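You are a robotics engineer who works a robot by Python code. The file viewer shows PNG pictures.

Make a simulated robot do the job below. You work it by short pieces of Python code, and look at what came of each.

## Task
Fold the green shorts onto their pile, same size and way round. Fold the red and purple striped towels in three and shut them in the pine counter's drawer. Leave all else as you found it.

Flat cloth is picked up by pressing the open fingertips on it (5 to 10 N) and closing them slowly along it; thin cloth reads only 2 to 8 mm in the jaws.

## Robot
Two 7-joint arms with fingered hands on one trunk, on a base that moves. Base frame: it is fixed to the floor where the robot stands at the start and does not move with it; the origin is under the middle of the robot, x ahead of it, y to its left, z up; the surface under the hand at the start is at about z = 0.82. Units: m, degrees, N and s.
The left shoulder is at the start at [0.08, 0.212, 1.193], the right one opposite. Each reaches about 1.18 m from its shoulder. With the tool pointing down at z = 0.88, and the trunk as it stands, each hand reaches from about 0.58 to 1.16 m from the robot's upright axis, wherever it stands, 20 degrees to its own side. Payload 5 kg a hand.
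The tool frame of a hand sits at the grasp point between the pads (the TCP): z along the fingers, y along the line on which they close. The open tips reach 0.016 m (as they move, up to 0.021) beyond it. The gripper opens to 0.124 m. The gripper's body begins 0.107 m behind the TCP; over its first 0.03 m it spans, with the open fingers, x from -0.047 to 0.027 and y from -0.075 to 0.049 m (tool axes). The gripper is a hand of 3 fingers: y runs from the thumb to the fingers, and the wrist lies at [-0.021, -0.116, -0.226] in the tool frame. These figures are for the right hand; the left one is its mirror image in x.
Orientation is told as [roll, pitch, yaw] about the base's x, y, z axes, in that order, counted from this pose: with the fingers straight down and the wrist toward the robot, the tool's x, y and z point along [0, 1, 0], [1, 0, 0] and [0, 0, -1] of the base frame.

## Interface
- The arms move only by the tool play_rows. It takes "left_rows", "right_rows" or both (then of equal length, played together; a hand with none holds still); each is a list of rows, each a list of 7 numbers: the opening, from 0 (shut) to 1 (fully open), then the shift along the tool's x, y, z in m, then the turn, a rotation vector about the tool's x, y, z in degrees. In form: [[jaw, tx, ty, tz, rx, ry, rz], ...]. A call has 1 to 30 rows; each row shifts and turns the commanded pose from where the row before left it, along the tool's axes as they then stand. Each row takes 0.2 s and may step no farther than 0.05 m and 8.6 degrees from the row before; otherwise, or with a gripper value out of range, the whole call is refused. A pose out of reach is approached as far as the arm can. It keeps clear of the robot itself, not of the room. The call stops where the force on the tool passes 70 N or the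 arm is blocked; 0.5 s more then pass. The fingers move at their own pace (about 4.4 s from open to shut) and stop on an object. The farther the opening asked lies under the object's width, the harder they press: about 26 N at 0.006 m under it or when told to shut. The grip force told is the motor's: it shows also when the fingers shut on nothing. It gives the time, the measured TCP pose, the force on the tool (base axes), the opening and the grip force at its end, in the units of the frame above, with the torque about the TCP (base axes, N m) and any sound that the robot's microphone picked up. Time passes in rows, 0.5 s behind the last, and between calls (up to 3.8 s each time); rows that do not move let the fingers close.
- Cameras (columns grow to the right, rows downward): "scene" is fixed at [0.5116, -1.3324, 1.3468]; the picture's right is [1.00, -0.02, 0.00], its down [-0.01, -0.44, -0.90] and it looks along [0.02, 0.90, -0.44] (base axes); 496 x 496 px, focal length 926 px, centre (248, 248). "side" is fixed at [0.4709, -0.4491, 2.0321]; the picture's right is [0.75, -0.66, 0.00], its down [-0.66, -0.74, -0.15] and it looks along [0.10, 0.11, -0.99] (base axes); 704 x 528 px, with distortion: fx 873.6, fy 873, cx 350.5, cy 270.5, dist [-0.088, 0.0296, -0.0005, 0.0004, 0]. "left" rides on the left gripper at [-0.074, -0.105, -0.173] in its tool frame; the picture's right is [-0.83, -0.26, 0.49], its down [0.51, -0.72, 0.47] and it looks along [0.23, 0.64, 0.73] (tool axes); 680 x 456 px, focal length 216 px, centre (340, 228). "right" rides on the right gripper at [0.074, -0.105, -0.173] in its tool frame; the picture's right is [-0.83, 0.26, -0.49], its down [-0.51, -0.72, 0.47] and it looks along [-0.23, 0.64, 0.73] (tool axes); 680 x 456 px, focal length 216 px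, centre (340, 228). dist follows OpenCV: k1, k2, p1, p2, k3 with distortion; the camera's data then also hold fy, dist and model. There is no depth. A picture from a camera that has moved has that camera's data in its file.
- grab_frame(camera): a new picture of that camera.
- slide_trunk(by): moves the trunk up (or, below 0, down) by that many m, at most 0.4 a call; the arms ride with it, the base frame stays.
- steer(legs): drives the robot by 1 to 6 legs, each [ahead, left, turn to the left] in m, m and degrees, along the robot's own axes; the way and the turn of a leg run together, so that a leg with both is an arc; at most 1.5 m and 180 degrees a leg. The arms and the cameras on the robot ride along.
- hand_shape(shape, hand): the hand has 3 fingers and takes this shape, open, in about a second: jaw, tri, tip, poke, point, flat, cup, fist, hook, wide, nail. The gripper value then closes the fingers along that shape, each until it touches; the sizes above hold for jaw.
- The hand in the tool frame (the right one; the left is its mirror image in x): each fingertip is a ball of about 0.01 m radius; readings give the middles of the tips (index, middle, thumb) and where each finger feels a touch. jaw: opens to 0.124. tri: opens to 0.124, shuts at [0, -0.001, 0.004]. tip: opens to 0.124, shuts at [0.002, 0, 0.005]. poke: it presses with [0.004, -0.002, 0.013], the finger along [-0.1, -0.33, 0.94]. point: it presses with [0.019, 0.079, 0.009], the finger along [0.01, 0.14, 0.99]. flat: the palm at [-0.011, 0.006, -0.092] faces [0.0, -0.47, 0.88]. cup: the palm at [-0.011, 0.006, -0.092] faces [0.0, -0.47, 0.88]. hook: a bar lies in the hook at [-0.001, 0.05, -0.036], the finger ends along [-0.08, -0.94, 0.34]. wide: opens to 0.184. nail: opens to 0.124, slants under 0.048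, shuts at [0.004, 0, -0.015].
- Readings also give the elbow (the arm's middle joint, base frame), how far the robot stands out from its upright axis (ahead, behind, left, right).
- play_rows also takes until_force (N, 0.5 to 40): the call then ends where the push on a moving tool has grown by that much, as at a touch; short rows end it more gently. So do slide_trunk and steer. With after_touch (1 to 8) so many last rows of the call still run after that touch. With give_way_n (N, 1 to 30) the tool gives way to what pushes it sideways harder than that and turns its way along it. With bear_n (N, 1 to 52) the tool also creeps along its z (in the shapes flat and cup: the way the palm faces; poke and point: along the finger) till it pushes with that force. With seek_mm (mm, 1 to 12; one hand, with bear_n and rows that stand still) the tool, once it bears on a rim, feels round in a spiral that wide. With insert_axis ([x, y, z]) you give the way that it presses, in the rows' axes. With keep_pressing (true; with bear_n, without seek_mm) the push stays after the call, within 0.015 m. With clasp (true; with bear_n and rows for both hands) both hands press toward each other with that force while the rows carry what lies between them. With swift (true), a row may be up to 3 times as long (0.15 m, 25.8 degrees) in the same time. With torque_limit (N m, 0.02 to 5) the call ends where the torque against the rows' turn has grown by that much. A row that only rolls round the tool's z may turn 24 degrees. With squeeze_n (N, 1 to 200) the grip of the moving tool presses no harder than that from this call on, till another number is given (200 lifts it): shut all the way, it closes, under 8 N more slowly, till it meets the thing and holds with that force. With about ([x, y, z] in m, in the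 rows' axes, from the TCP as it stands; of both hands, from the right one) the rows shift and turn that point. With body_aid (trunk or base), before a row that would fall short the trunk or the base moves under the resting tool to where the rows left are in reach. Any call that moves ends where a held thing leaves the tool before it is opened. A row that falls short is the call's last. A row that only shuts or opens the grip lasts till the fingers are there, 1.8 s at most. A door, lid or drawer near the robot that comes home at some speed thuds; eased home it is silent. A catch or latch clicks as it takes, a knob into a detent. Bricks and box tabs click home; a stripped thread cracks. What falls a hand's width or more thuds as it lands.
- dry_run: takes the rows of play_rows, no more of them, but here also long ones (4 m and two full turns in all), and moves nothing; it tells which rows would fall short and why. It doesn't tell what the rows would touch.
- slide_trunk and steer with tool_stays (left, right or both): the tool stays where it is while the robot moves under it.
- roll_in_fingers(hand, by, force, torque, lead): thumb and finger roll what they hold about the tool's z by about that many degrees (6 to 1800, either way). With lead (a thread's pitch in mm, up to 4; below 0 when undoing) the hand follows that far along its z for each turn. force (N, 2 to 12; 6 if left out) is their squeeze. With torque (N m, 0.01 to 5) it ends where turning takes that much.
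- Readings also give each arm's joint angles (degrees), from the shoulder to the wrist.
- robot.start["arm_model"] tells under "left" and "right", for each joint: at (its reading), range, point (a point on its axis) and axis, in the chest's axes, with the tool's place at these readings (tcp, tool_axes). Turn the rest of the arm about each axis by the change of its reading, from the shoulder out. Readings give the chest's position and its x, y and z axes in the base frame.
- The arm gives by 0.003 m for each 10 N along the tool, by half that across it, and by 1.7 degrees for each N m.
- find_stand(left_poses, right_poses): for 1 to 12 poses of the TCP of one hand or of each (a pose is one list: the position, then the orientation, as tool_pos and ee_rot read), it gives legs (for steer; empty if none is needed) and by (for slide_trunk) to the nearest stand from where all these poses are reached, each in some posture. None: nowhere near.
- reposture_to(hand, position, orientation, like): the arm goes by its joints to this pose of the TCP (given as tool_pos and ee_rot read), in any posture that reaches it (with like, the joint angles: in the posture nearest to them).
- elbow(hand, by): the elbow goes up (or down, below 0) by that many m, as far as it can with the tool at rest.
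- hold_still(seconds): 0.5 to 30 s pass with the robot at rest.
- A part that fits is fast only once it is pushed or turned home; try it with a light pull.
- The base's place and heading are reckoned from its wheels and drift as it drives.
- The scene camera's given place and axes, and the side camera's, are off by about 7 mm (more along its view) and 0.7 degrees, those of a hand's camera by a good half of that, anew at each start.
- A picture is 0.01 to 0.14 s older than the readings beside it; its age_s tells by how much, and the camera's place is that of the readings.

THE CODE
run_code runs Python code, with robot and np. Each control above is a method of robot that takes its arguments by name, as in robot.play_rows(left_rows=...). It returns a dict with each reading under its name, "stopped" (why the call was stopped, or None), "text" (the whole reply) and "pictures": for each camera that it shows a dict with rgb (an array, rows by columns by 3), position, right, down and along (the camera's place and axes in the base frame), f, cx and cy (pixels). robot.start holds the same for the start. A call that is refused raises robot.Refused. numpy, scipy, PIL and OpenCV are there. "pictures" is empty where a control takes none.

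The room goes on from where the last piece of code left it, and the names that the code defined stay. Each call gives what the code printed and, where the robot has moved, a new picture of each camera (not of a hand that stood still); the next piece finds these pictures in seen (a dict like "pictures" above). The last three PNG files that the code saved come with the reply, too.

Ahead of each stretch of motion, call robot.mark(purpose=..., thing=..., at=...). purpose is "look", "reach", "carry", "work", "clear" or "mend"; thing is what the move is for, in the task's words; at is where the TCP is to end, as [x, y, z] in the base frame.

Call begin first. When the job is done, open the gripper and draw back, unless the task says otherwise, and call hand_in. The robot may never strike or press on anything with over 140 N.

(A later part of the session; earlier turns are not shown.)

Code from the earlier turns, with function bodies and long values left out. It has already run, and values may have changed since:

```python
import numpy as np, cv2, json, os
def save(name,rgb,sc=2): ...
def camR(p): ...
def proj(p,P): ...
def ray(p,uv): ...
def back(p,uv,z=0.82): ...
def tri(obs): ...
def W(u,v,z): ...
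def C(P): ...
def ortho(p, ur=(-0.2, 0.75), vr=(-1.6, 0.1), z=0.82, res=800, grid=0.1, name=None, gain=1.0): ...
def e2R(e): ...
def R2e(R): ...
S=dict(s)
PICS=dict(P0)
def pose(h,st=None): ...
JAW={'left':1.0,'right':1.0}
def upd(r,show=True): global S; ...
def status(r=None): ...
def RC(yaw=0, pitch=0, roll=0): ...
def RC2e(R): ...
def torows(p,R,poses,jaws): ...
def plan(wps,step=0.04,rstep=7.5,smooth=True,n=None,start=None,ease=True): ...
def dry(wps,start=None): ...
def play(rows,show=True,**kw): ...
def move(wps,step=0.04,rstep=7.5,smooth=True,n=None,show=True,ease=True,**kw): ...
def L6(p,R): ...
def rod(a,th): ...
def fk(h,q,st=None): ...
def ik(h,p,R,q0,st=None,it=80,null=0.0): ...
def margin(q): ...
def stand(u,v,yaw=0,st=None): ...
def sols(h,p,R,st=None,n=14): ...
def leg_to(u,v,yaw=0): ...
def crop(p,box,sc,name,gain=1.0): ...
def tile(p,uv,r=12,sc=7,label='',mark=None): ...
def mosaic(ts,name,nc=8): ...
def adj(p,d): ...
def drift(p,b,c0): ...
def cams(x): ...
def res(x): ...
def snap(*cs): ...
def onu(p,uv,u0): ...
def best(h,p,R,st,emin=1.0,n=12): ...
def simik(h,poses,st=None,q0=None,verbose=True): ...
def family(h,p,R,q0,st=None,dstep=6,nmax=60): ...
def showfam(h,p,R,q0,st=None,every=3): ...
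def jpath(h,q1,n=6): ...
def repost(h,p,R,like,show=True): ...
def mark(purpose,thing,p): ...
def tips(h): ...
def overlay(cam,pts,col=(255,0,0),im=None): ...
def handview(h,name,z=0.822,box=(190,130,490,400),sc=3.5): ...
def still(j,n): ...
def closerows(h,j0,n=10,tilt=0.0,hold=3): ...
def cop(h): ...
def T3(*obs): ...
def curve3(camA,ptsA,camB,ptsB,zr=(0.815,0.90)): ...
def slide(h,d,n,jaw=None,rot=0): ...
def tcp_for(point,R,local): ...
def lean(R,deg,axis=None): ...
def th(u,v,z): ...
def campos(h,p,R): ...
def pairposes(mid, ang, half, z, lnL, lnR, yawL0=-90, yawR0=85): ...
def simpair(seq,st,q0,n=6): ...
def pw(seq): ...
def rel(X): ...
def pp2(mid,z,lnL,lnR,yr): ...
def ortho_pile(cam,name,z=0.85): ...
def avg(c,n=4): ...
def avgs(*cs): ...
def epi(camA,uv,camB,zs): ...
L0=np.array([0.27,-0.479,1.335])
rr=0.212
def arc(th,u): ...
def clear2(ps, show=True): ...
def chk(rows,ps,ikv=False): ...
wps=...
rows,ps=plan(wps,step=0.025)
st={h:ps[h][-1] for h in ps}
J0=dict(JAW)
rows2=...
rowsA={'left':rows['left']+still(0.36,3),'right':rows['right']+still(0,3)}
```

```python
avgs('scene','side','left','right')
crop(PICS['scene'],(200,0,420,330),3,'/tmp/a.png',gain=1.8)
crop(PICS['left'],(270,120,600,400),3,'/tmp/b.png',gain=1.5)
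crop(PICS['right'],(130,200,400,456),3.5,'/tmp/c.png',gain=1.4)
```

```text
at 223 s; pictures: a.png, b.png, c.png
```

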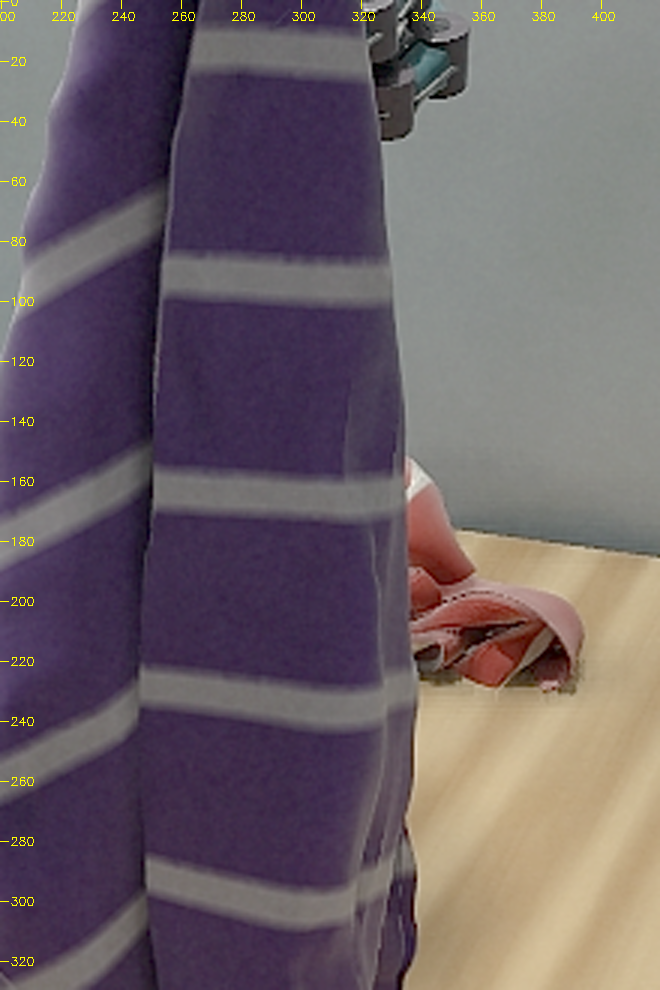

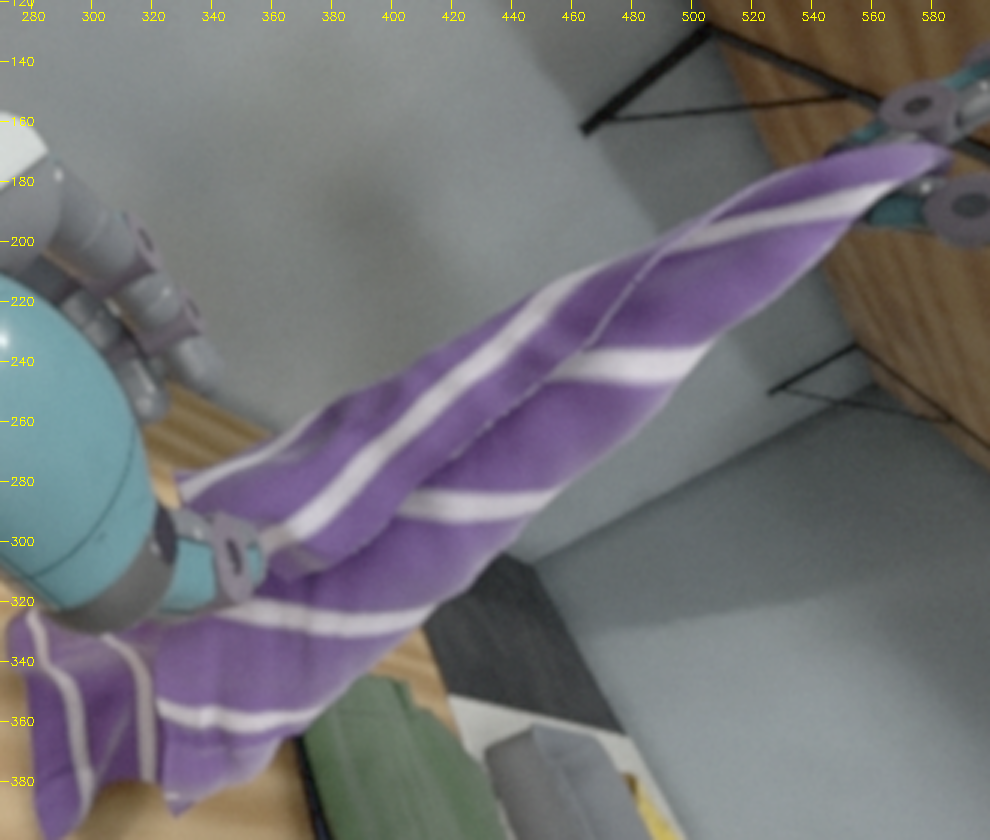

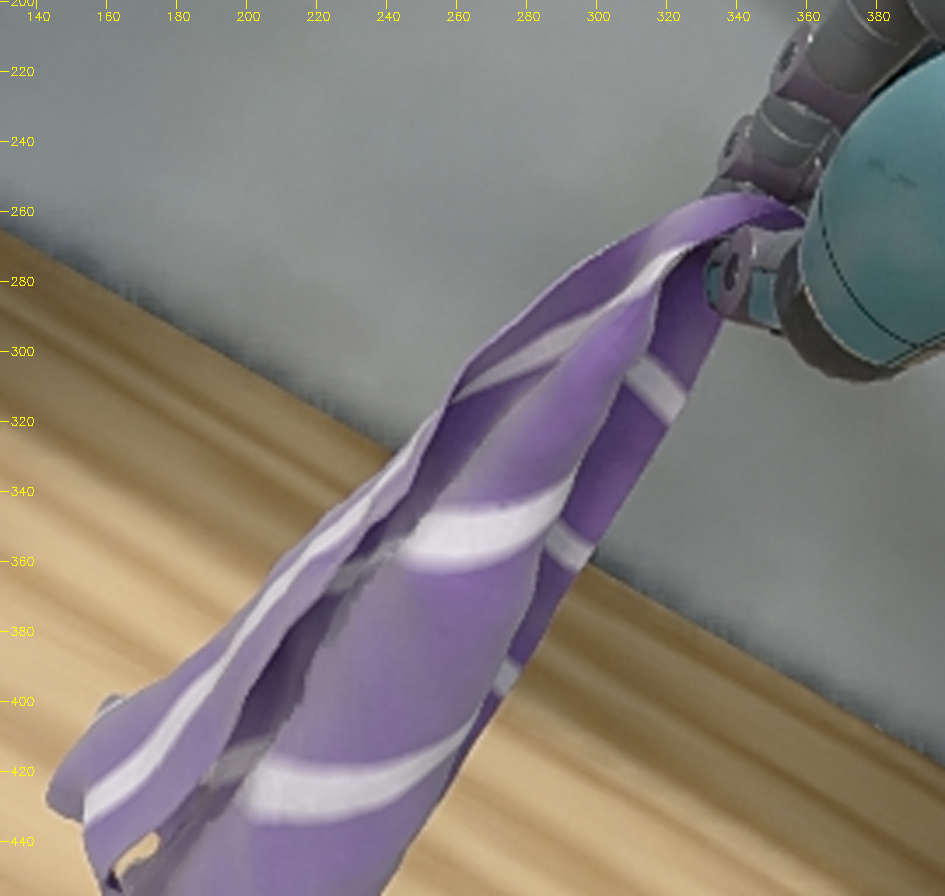

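```python
avgs('scene','side','left','right')
crop(PICS['side'],(380,335,560,510),5.5,'/tmp/a.png',gain=1.4)
crop(PICS['left'],(310,230,450,350),7,'/tmp/b.png',gain=1.3)
crop(PICS['right'],(130,350,250,456),8,'/tmp/c.png',gain=1.3)
```

```text
at 223 s; pictures: a.png, b.png, c.png
```

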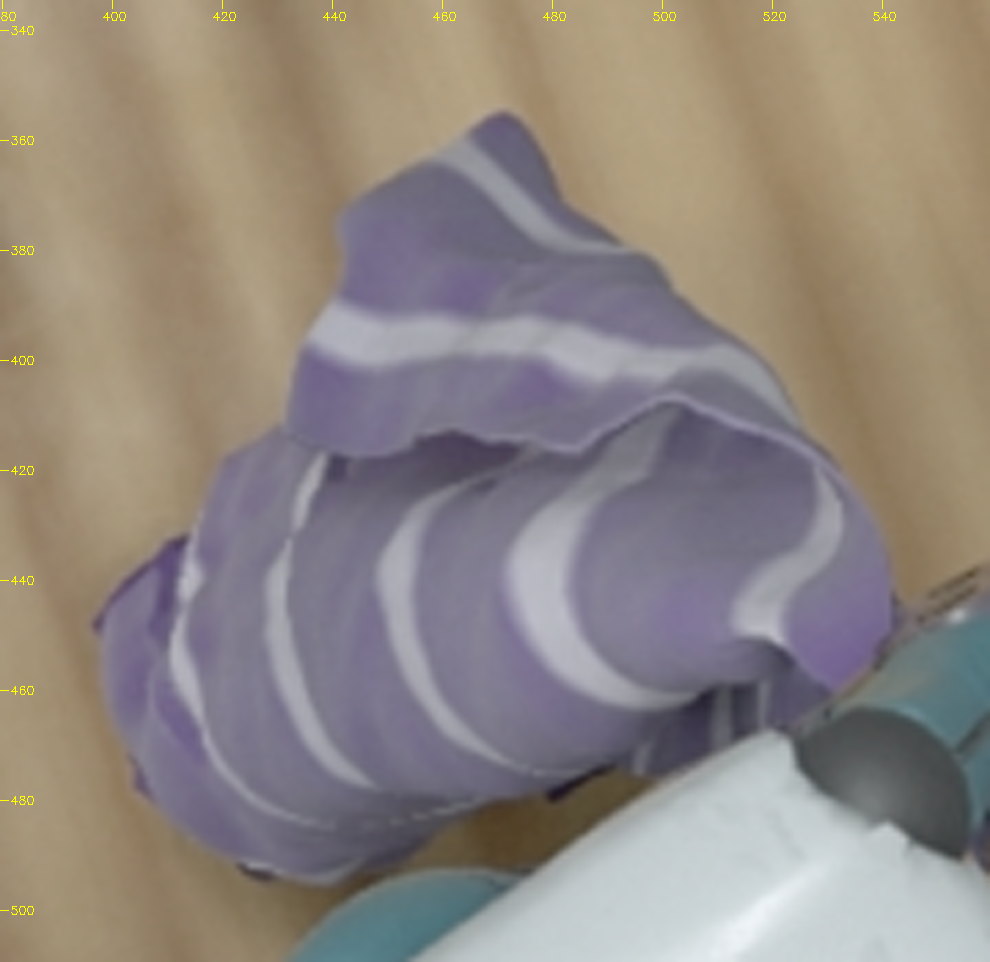

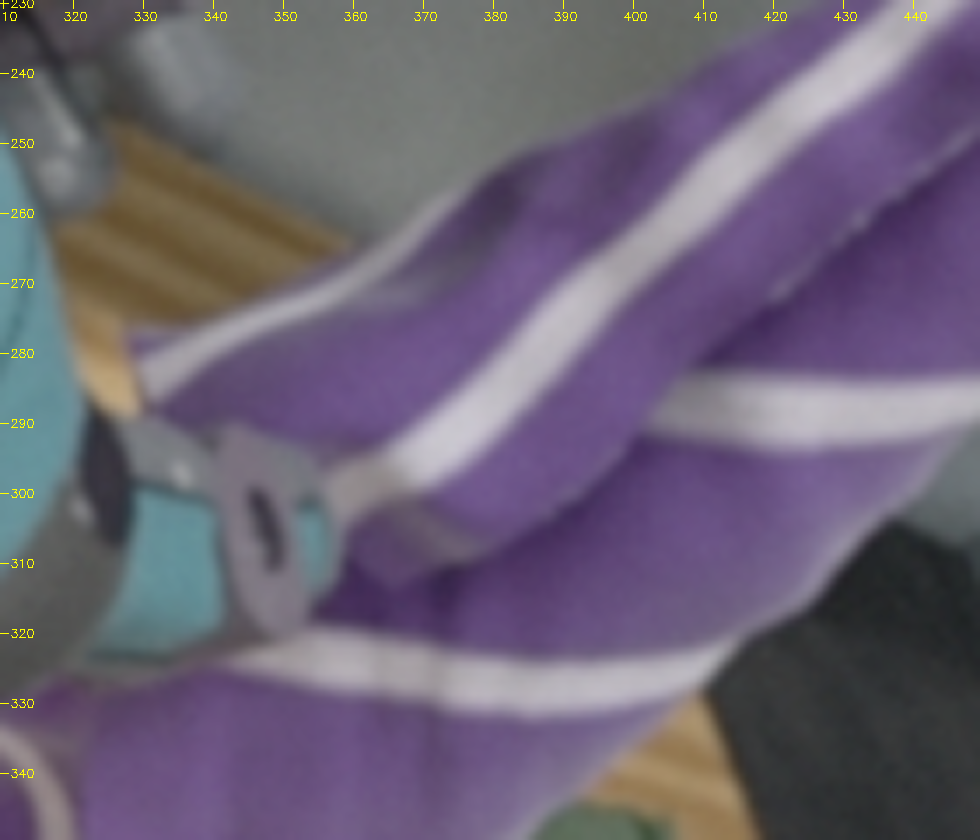

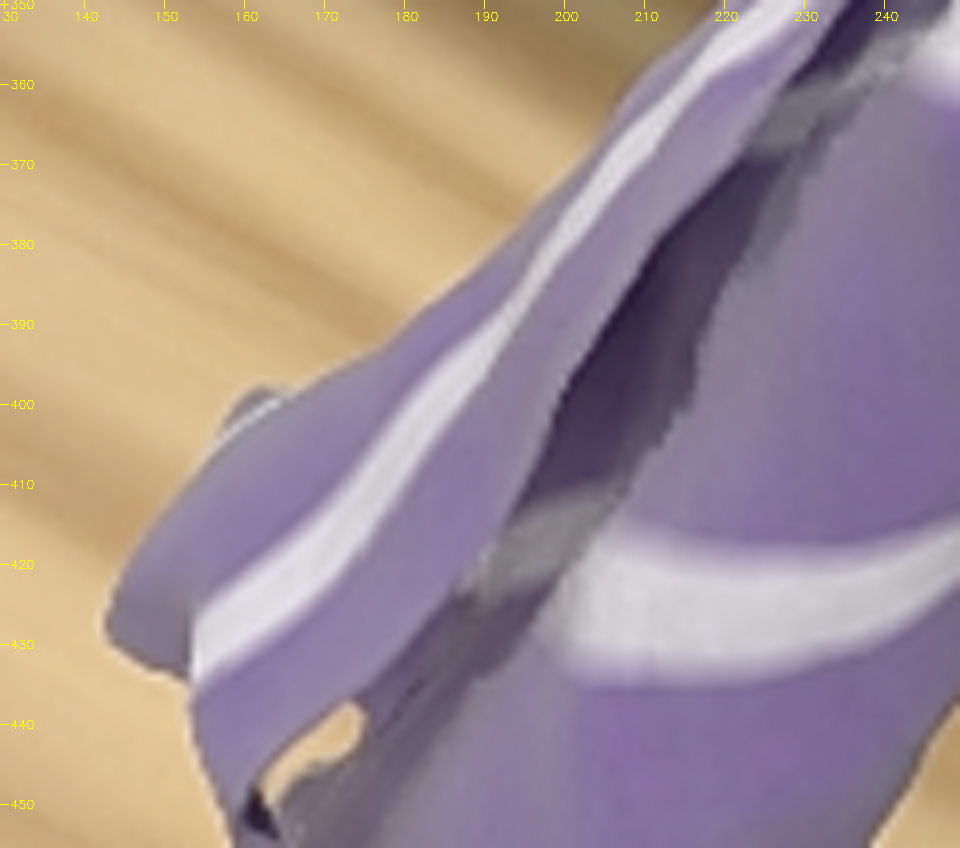

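```python
print('shoulder of edge',T3(('left',(378,309)),('side',(433,412)),('right',(160,448))))
print('stripe bend',T3(('left',(367,297)),('side',(438,395)),('right',(154,430))))
print('stripe2 end',T3(('left',(331,284)),('side',(461,362))))
print('A from left'); epi('left',(366,313),'side',np.arange(1.16,1.06,-0.01))
Z=(1.0,1.38)
print('edge AB'); curve3(PICS['left'],[(366,313),(378,309),(392,300),(403,289),(420,272),(440,254),(465,236)],PICS['side'],[(434,410),(433,413),(440,416),(452,416),(460,413),(475,415),(485,416),(500,407),(520,414)],zr=Z)
print('cone stripes'); curve3(PICS['left'],[(404,288),(420,289),(440,288),(452,286)],PICS['side'],[(475,418),(458,427),(451,440),(455,458),(466,471)],zr=Z)
curve3(PICS['left'],[(345,323),(370,326),(390,328),(410,324)],PICS['side'],[(438,418),(433,430),(430,445),(433,462),(445,476)],zr=Z)
t=tips('left'); print('thumb told',C(t[2]).round(4),'seen side',proj(PICS['side'],t).round(0))
```

```text
shoulder of edge (array([ 0.2305, -0.5794,  1.1017]), array([0.0007, 0.0014, 0.0014]))
stripe bend (array([ 0.2426, -0.5628,  1.1002]), array([0.0029, 0.0018, 0.0012]))
stripe2 end (array([ 0.2835, -0.5389,  1.0565]), array([0.0012, 0.0012]))
A from left
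    [ 0.172 -0.47   1.16 ] [346. 331.]
    [ 0.18  -0.483  1.15 ] [358. 341.]
    [ 0.188 -0.497  1.14 ] [370. 352.]
    [ 0.196 -0.511  1.13 ] [381. 362.]
    [ 0.204 -0.524  1.12 ] [393. 372.]
    [ 0.212 -0.538  1.11 ] [404. 382.]
    [ 0.219 -0.551  1.1  ] [415. 391.]
    [ 0.227 -0.565  1.09 ] [426. 401.]
    [ 0.235 -0.579  1.08 ] [436. 410.]
    [ 0.243 -0.592  1.07 ] [447. 419.]
edge AB
(366, 313) [ 0.24  -0.587  1.074] 0.1
(378, 309) [ 0.234 -0.584  1.098] 0.1
(392, 300) [ 0.229 -0.575  1.13 ] 1.0
(403, 289) [ 0.241 -0.586  1.145] 0.7
(420, 272) [ 0.25  -0.588  1.177] 1.0
(440, 254) [ 0.261 -0.594  1.21 ] 1.1
(465, 236) [ 0.259 -0.587  1.248] 4.5
cone stripes
(404, 288) [ 0.25  -0.6    1.141] 0.9
(420, 289) [ 0.238 -0.603  1.161] 0.3
(440, 288) [ 0.229 -0.611  1.183] 0.8
(452, 286) [ 0.227 -0.616  1.197] 0.3
(345, 323) [ 0.244 -0.586  1.029] 5.8
(370, 326) [ 0.226 -0.599  1.067] 0.6
(390, 328) [ 0.215 -0.611  1.092] 0.5
(410, 324) [ 0.211 -0.622  1.118] 1.2
thumb told [ 0.1827 -0.4654  1.1492] seen side [[412. 292.]
 [407. 291.]
 [354. 324.]]
at 223 s; pictures: none, as the robot has not moved
```

```python
for yaw,pit,v,z in [(-10,-35,-0.63,1.39),(-20,-35,-0.63,1.39),(-20,-50,-0.63,1.39),(-10,-35,-0.55,1.39),(-30,-45,-0.66,1.39),(-20,-20,-0.63,1.39)]:
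    rows,ps=plan({'right':[(W(0.27,v,z),RC(yaw,pit,0),0)]},step=0.03)
    o=simik('right',ps['right'],verbose=False); print('R',yaw,pit,v,o[-1][0].round(0),round(o[-1][1],4),o[-1][2].round(2),robot.dry_run(right_rows=rows['right'])['text'][:40].split('\n')[0])
for yaw,roll,v in [(50,-78,-0.57),(65,-78,-0.57),(80,-78,-0.57),(95,-78,-0.57),(80,-60,-0.57),(80,-78,-0.5)]:
    rows,ps=plan({'left':[(W(0.26,v,1.11),RC(yaw,0,roll),0.3)]},step=0.03)
    o=simik('left',ps['left'],verbose=False); print('L',yaw,roll,v,o[-1][0].round(0),round(o[-1][1],4),o[-1][2].round(2),robot.dry_run(left_rows=rows['left'])['text'][:40].split('\n')[0])
```

```text
R -10 -35 -0.63 [ 121.    6.  -69.   98.   23. -110.   75.] 0.0 [ 0.05 -1.03  1.35] every row is in reach
R -20 -35 -0.63 [ 129.    4.  -78.   92.   30. -115.   84.] 0.0006 [ 0.04 -1.    1.4 ] every row is in reach
R -20 -50 -0.63 [ 128.    4.  -83.   97.   15. -115.   85.] 0.0068 [ 0.04 -1.01  1.39] every row is in reach
R -10 -35 -0.55 [ 123.   -3.  -71.   88.   22. -109.   76.] 0.0 [ 0.04 -0.95  1.36] every row is in reach
R -30 -45 -0.66 [ 144.    3.  -99.   93.   42. -115.  102.] 0.0003 [-0.01 -1.    1.51] every row is in reach
R -20 -20 -0.63 [ 128.    3.  -72.   85.   42. -115.   82.] 0.0003 [ 0.04 -1.    1.41] every row is in reach
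L 50 -78 -0.57 [ 45.  50. -26. 127.   0. -54. 137.] 0.0 [-0.29 -0.23  0.99] every row is in reach
L 65 -78 -0.57 [ 48.  43. -31. 129. -14. -73. 141.] 0.0 [-0.26 -0.28  0.96] every row is in reach
L 80 -78 -0.57 [ 53.  35. -37. 127. -26. -91. 143.] 0.0 [-0.22 -0.33  0.94] every row is in reach
L 95 -78 -0.57 [  58.   28.  -42.  122.  -37. -106.  144.] 0.0 [-0.17 -0.38  0.93] every row is in reach
L 80 -60 -0.57 [  75.   45.  -54.  127.    1. -107.  146.] 0.0 [-0.15 -0.27  1.06] every row is in reach
L 80 -78 -0.5 [ 48.  41. -29. 128. -21. -84. 143.] 0.0 [-0.26 -0.29  0.95] every row is in reach
at 223 s; pictures: scene, side
```

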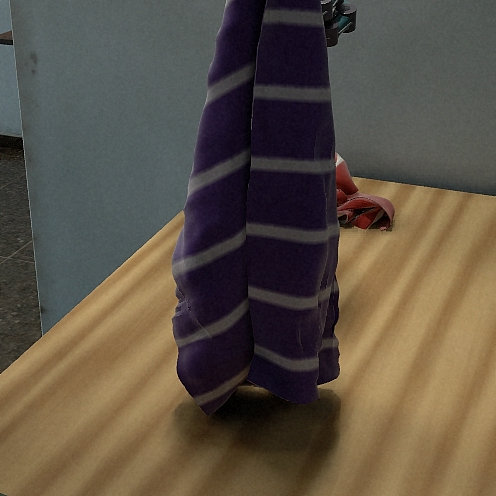

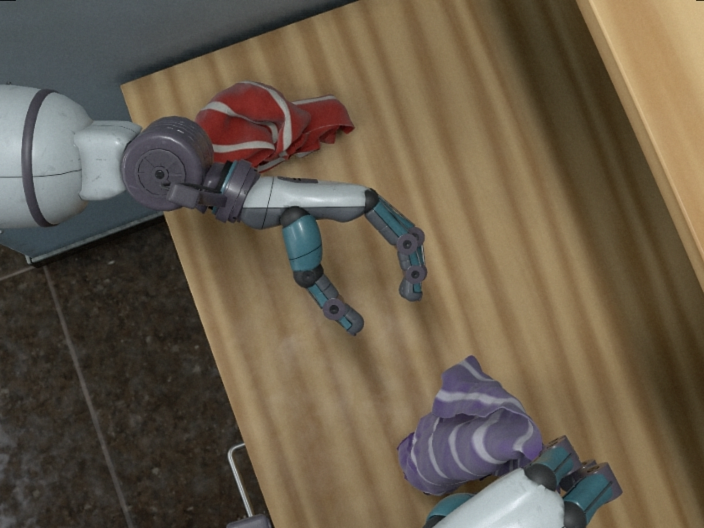

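```python
TL=np.array([0.0,-0.029,0.003])
R=RC(75,0,-80)
p1=tcp_for(W(0.222,-0.577,1.112),R,TL)
wps={'right':[(W(0.27,-0.63,1.375),RC(-12,-35,0),0)],'left':[(p1,R,0.28)]}
rows,ps=plan(wps,step=0.025,rstep=6.5)
chk(rows,ps)
mark('reach','purple striped towel',p1)
r=play(rows)
```

```text
12 rows: ['every row is in reach']
min hand clearance 0.184
right q end [ 121.    6.  -70.   97.   22. -112.   76.] elbow v -1.09 -1.02 zmin 1.31 err 0.0002
left q end [ 72.  57. -64. 133. 164.  92. -13.] elbow v -0.2 -0.12 zmin 1.09 err 0.0461
t 227.7 stopped: None base [-0.2241, -0.463, -19.9]
  L C [ 0.2255 -0.5482  1.1125] rpyC [-80.1   0.2  74.8] F [0.3, 0.0, 0.4] open 0.0339 gf 0.0 q [33.6, 12.0, -9.2, 132.9, -27.2, -68.9, 113.5] elb [-0.32 -0.49  0.82]
  R C [ 0.2701 -0.6295  1.3751] rpyC [ -0.1 -35.1 -12. ] F [-0.1, -0.4, -0.2] open 0.0011 gf 26.2 q [126.9, 7.6, -77.5, 97.5, 30.0, -108.6, 82.8] elb [ 0.04 -1.03  1.39]
at 228 s; pictures: scene, right, left, side
```

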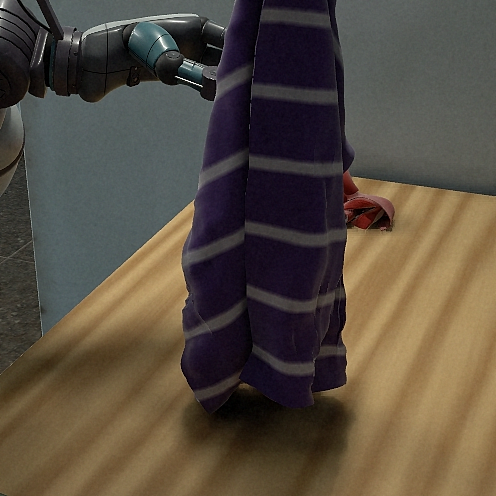

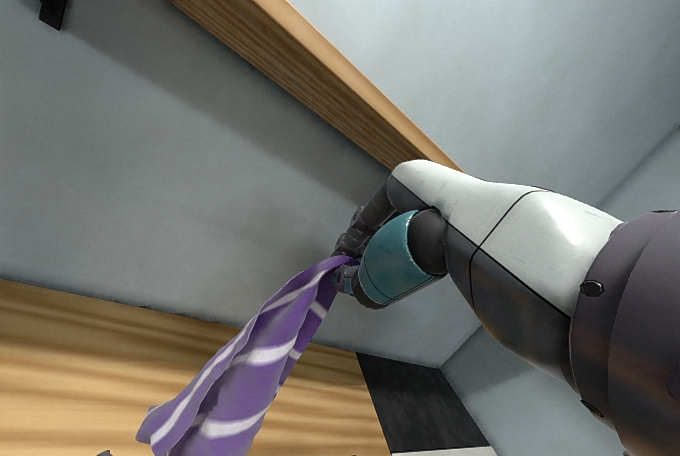

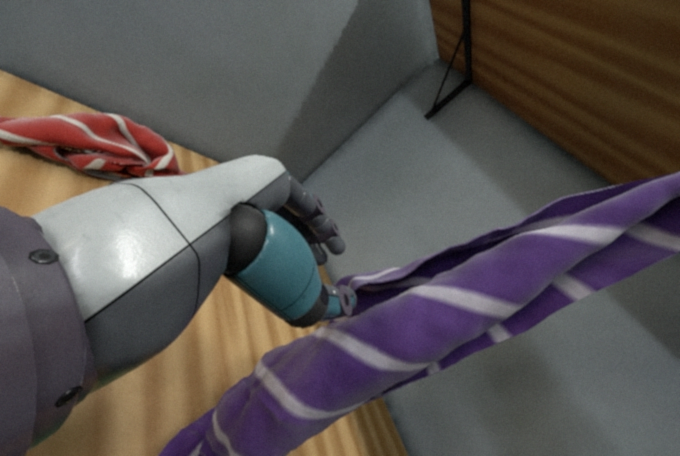

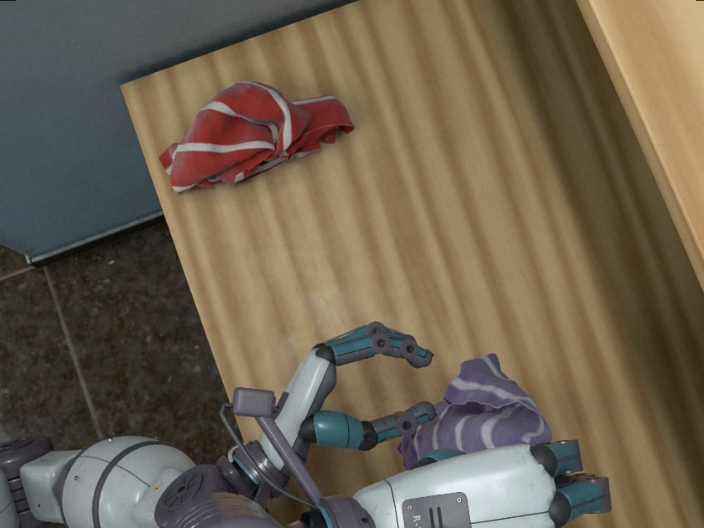

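```python
avgs('scene','side','left','right')
crop(PICS['side'],(380,335,560,510),5.5,'/tmp/a.png',gain=1.4)
crop(PICS['left'],(290,200,450,370),6,'/tmp/b.png',gain=1.3)
crop(PICS['right'],(90,330,250,456),6,'/tmp/c.png',gain=1.3)
```

```text
at 228 s; pictures: a.png, b.png, c.png
```

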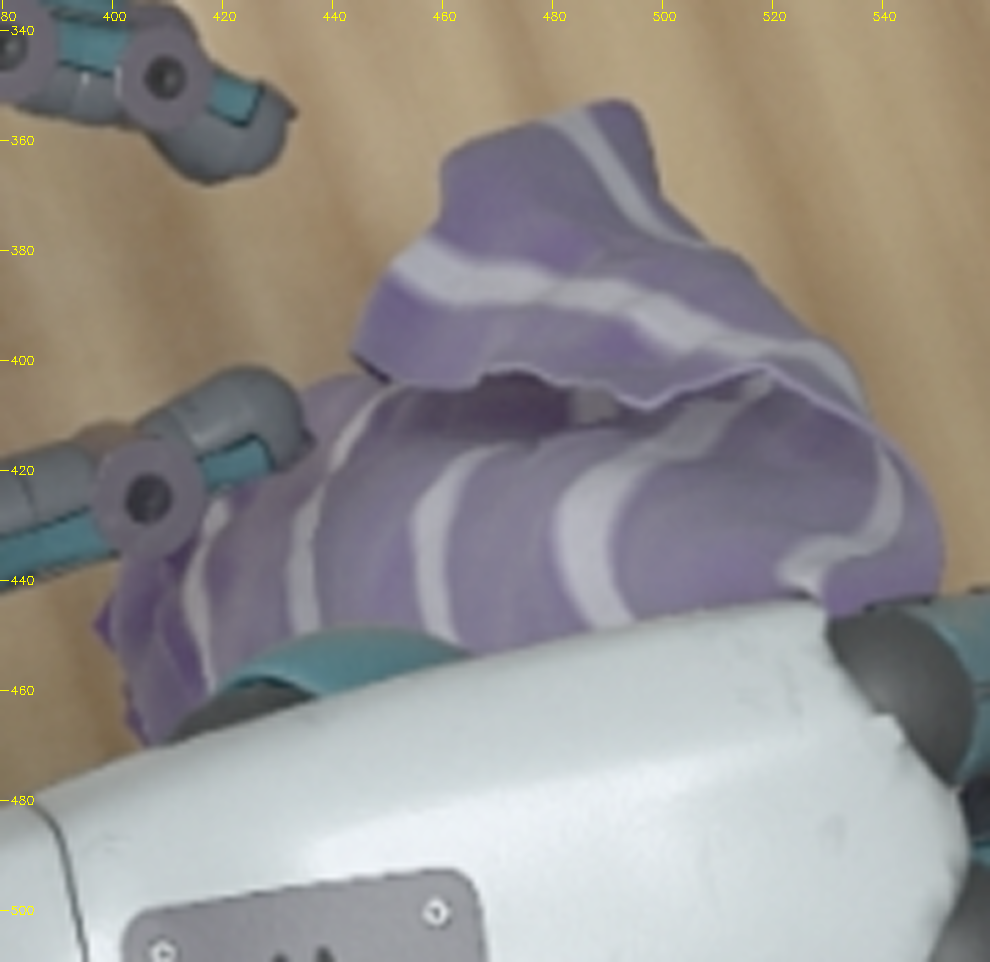

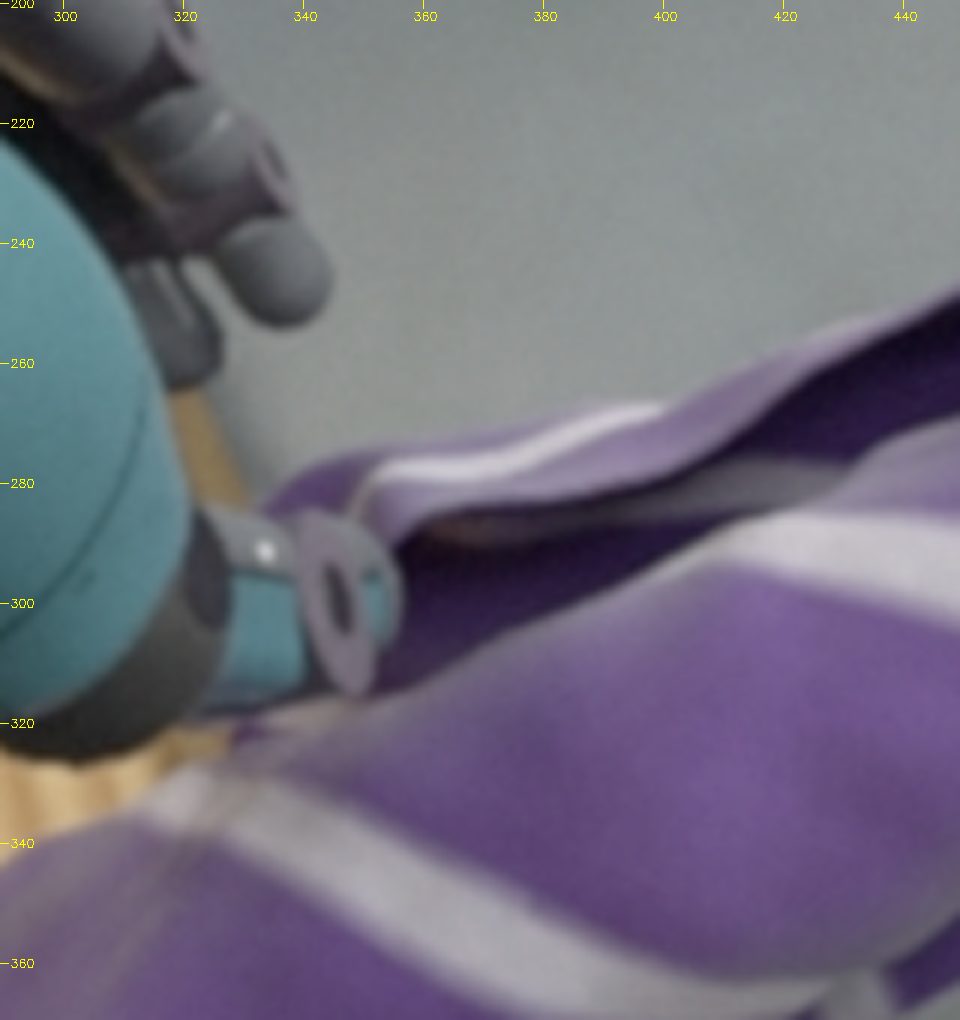

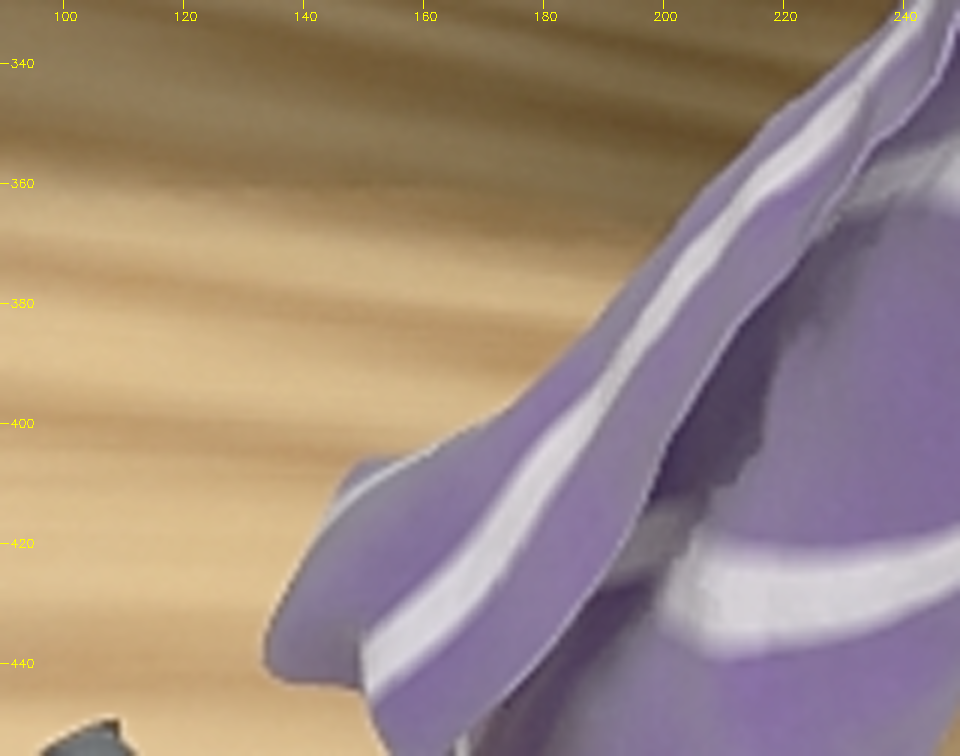

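```python
t=tips('left'); print('thumb told',C(t[2]).round(4),'pred side',proj(PICS['side'],t).round(0))
R=RC(75,0,-80)
p1=tcp_for(W(0.250,-0.583,1.112),R,TL); p2=tcp_for(W(0.264,-0.573,1.106),R,TL); p3=tcp_for(W(0.268,-0.556,1.100),RC(68,0,-80),TL)
wps={'left':[(p1,R,0.28),(p2,R,0.28),(p3,RC(68,0,-80),0.26)]}
rows,ps=plan(wps,step=0.012)
chk(rows,ps)
mark('reach','purple striped towel',p3)
r=play(rows)
avgs('side','left','right')
crop(PICS['side'],(400,310,560,470),6,'/tmp/a.png',gain=1.4)
crop(PICS['left'],(290,200,450,370),6,'/tmp/b.png',gain=1.3)
crop(PICS['right'],(70,330,230,456),6,'/tmp/c.png',gain=1.3)
```

```text
thumb told [ 0.222  -0.5763  1.1119] pred side [[424. 360.]
 [419. 362.]
 [427. 413.]]
7 rows: ['every row is in reach']
min hand clearance 0.176
left q end [ 36.  18.  -6. 126. -15. -61. 113.] elbow v -0.5 -0.45 zmin 0.82 err 0.0002
t 230.0 stopped: None base [-0.2242, -0.463, -19.9]
  L C [ 0.2768 -0.5279  1.1005] rpyC [-79.9   0.   68.1] F [0.4, 0.3, 0.4] open 0.0325 gf 0.1 q [36.4, 18.0, -6.6, 125.8, -15.5, -61.3, 113.2] elb [-0.3  -0.44  0.84]
  R C [ 0.2701 -0.63    1.3751] rpyC [ -0.1 -35.1 -12. ] F [-0.2, 0.0, -0.6] open 0.0011 gf 25.9 q [126.9, 7.7, -77.5, 97.5, 30.0, -108.6, 82.8] elb [ 0.04 -1.04  1.39]
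at 230 s; pictures: scene, left, side, a.png, b.png, c.png
```

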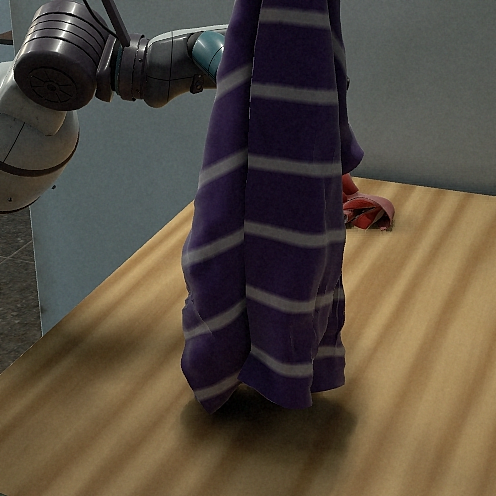

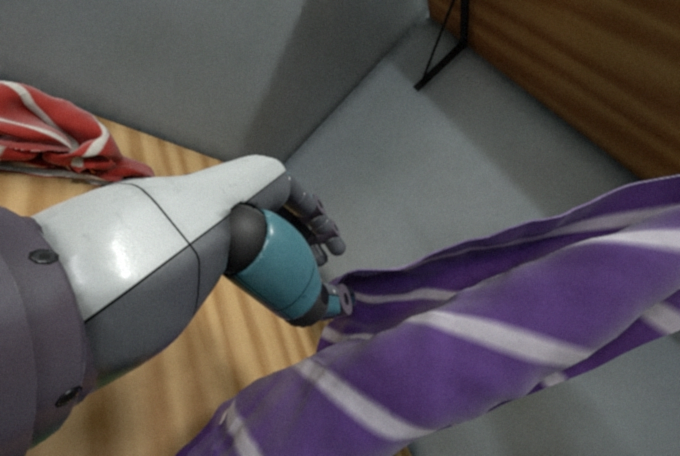

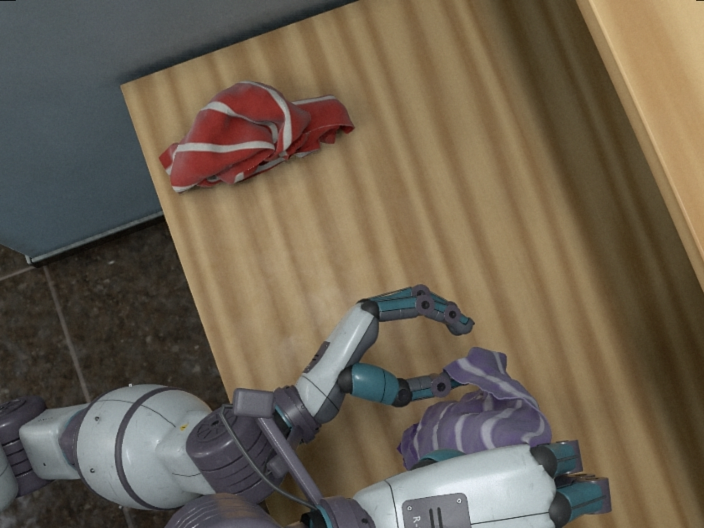

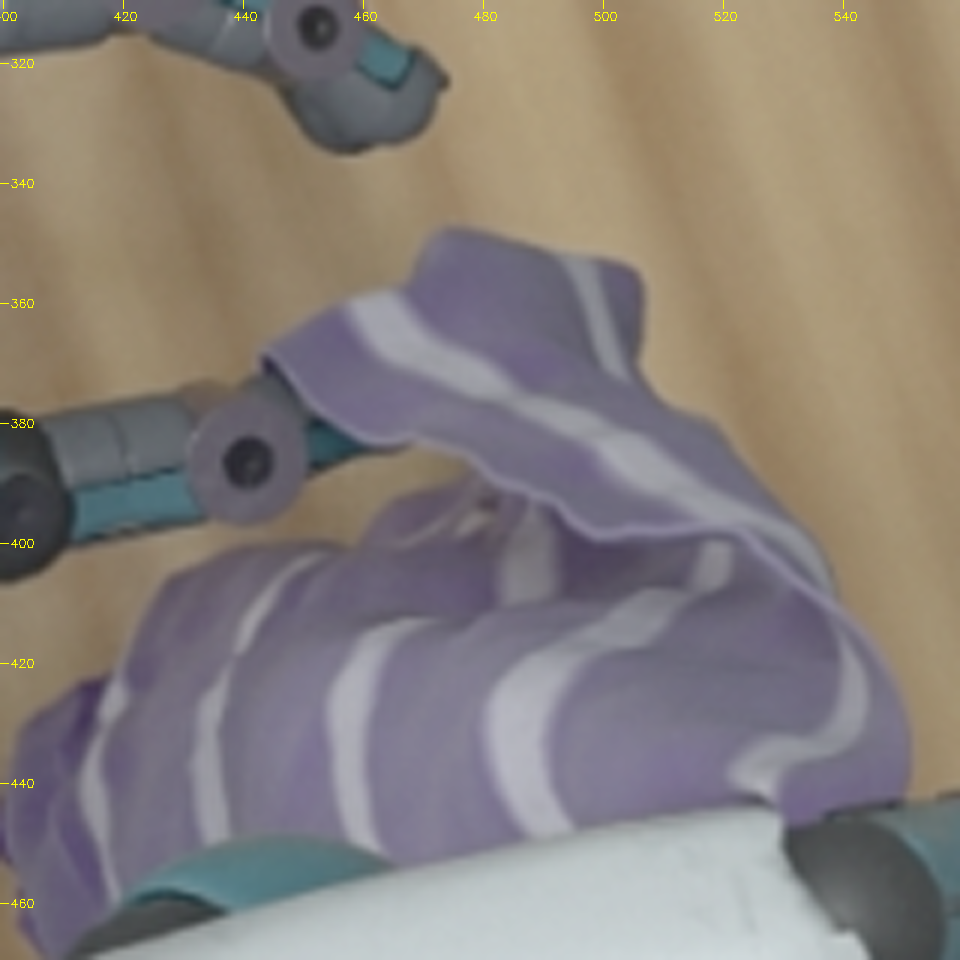

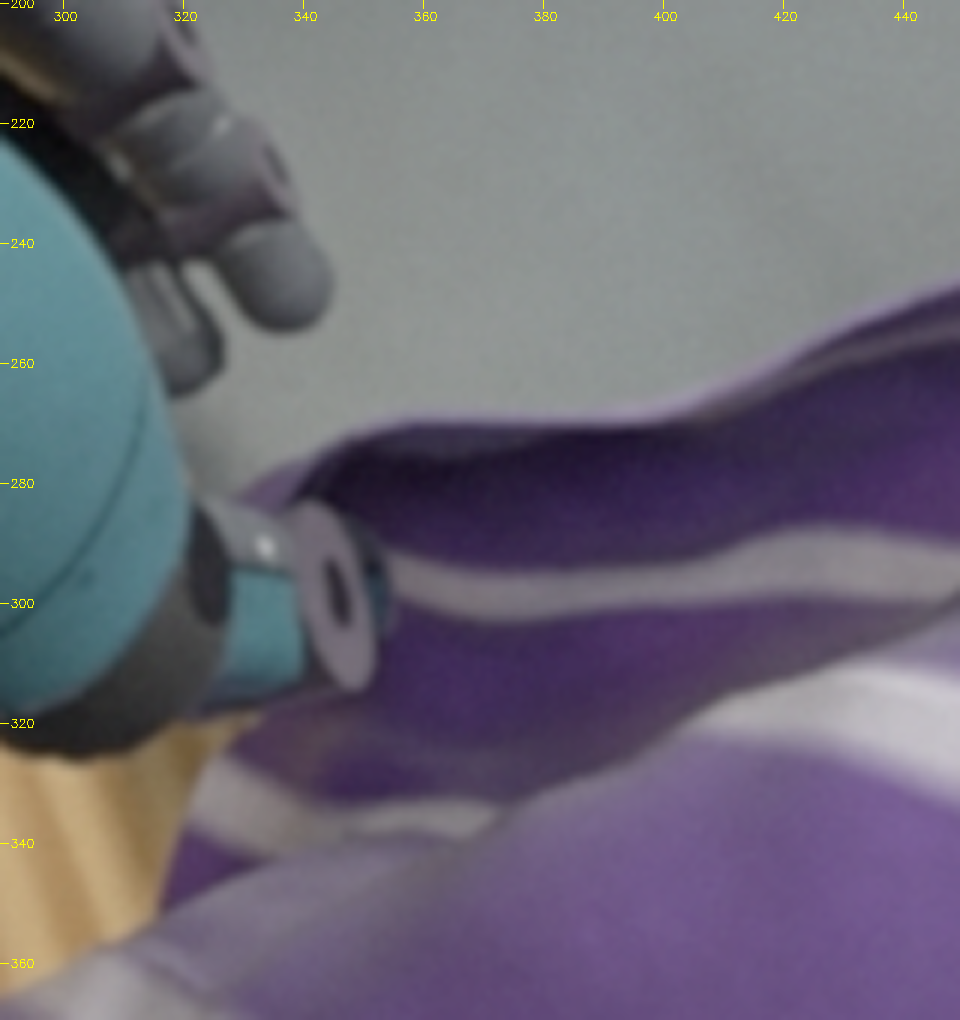

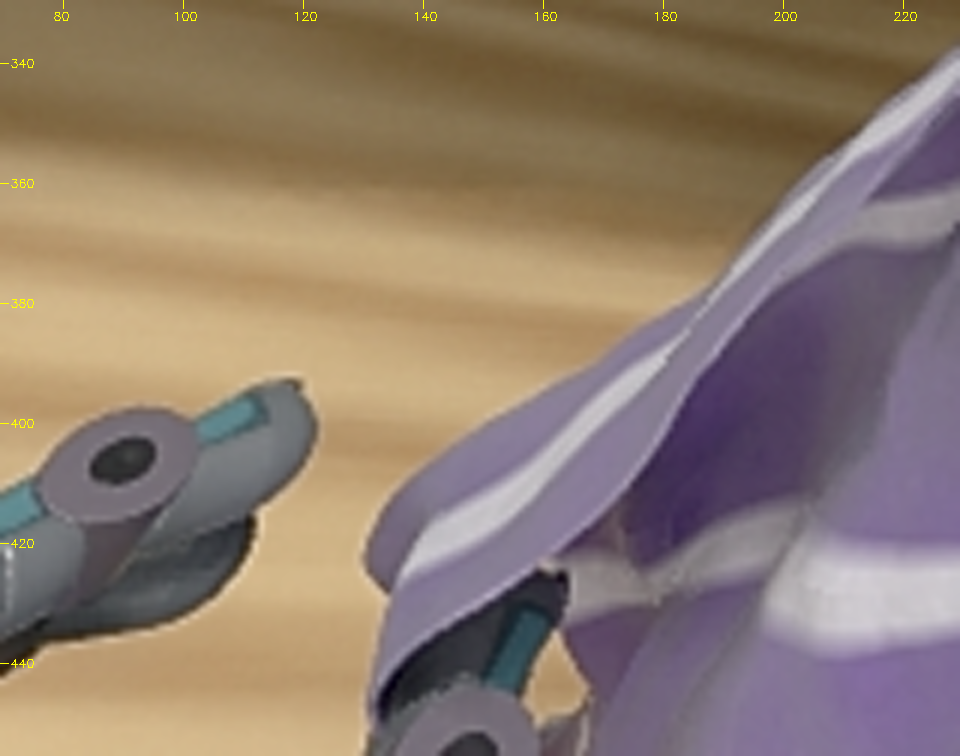

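```python
p,R=pose('left')
mark('work','purple striped towel',p+R@np.array([0,-0.012,0.003]))
rows={'left':[[j,0,-0.0024,0.0006,0,0,0] for j in (0.21,0.16,0.11,0.06,0.0)]+still(0,1)}
r=play(rows)
print(S['left_fingertips'])
avgs('side','left','right')
crop(PICS['side'],(400,310,560,470),6,'/tmp/a.png',gain=1.4)
crop(PICS['right'],(70,330,230,456),6,'/tmp/c.png',gain=1.3)
print(np.linalg.norm(pose('left')[0]-pose('right')[0]))
```

```text
t 232.1 stopped: None base [-0.2242, -0.463, -19.9]
  L C [ 0.2754 -0.5406  1.0999] rpyC [-79.9   0.   68.2] F [0.4, 0.1, 0.4] open 0.0 gf 0.0 q [36.4, 16.6, -7.6, 126.1, -17.1, -61.8, 113.1] elb [-0.3  -0.46  0.83]
  R C [ 0.27   -0.6298  1.3753] rpyC [ -0.1 -35.1 -12. ] F [-0.1, -0.1, -0.8] open 0.0011 gf 26.1 q [126.9, 7.7, -77.4, 97.5, 30.0, -108.6, 82.8] elb [ 0.04 -1.04  1.39]
[[-0.0085, 0.0096, 0.0053], [0.0154, 0.0077, 0.0054], [-0.0003, -0.0113, 0.0041]]
0.28953628442735796
at 233 s; pictures: scene, left, side, a.png, c.png
```

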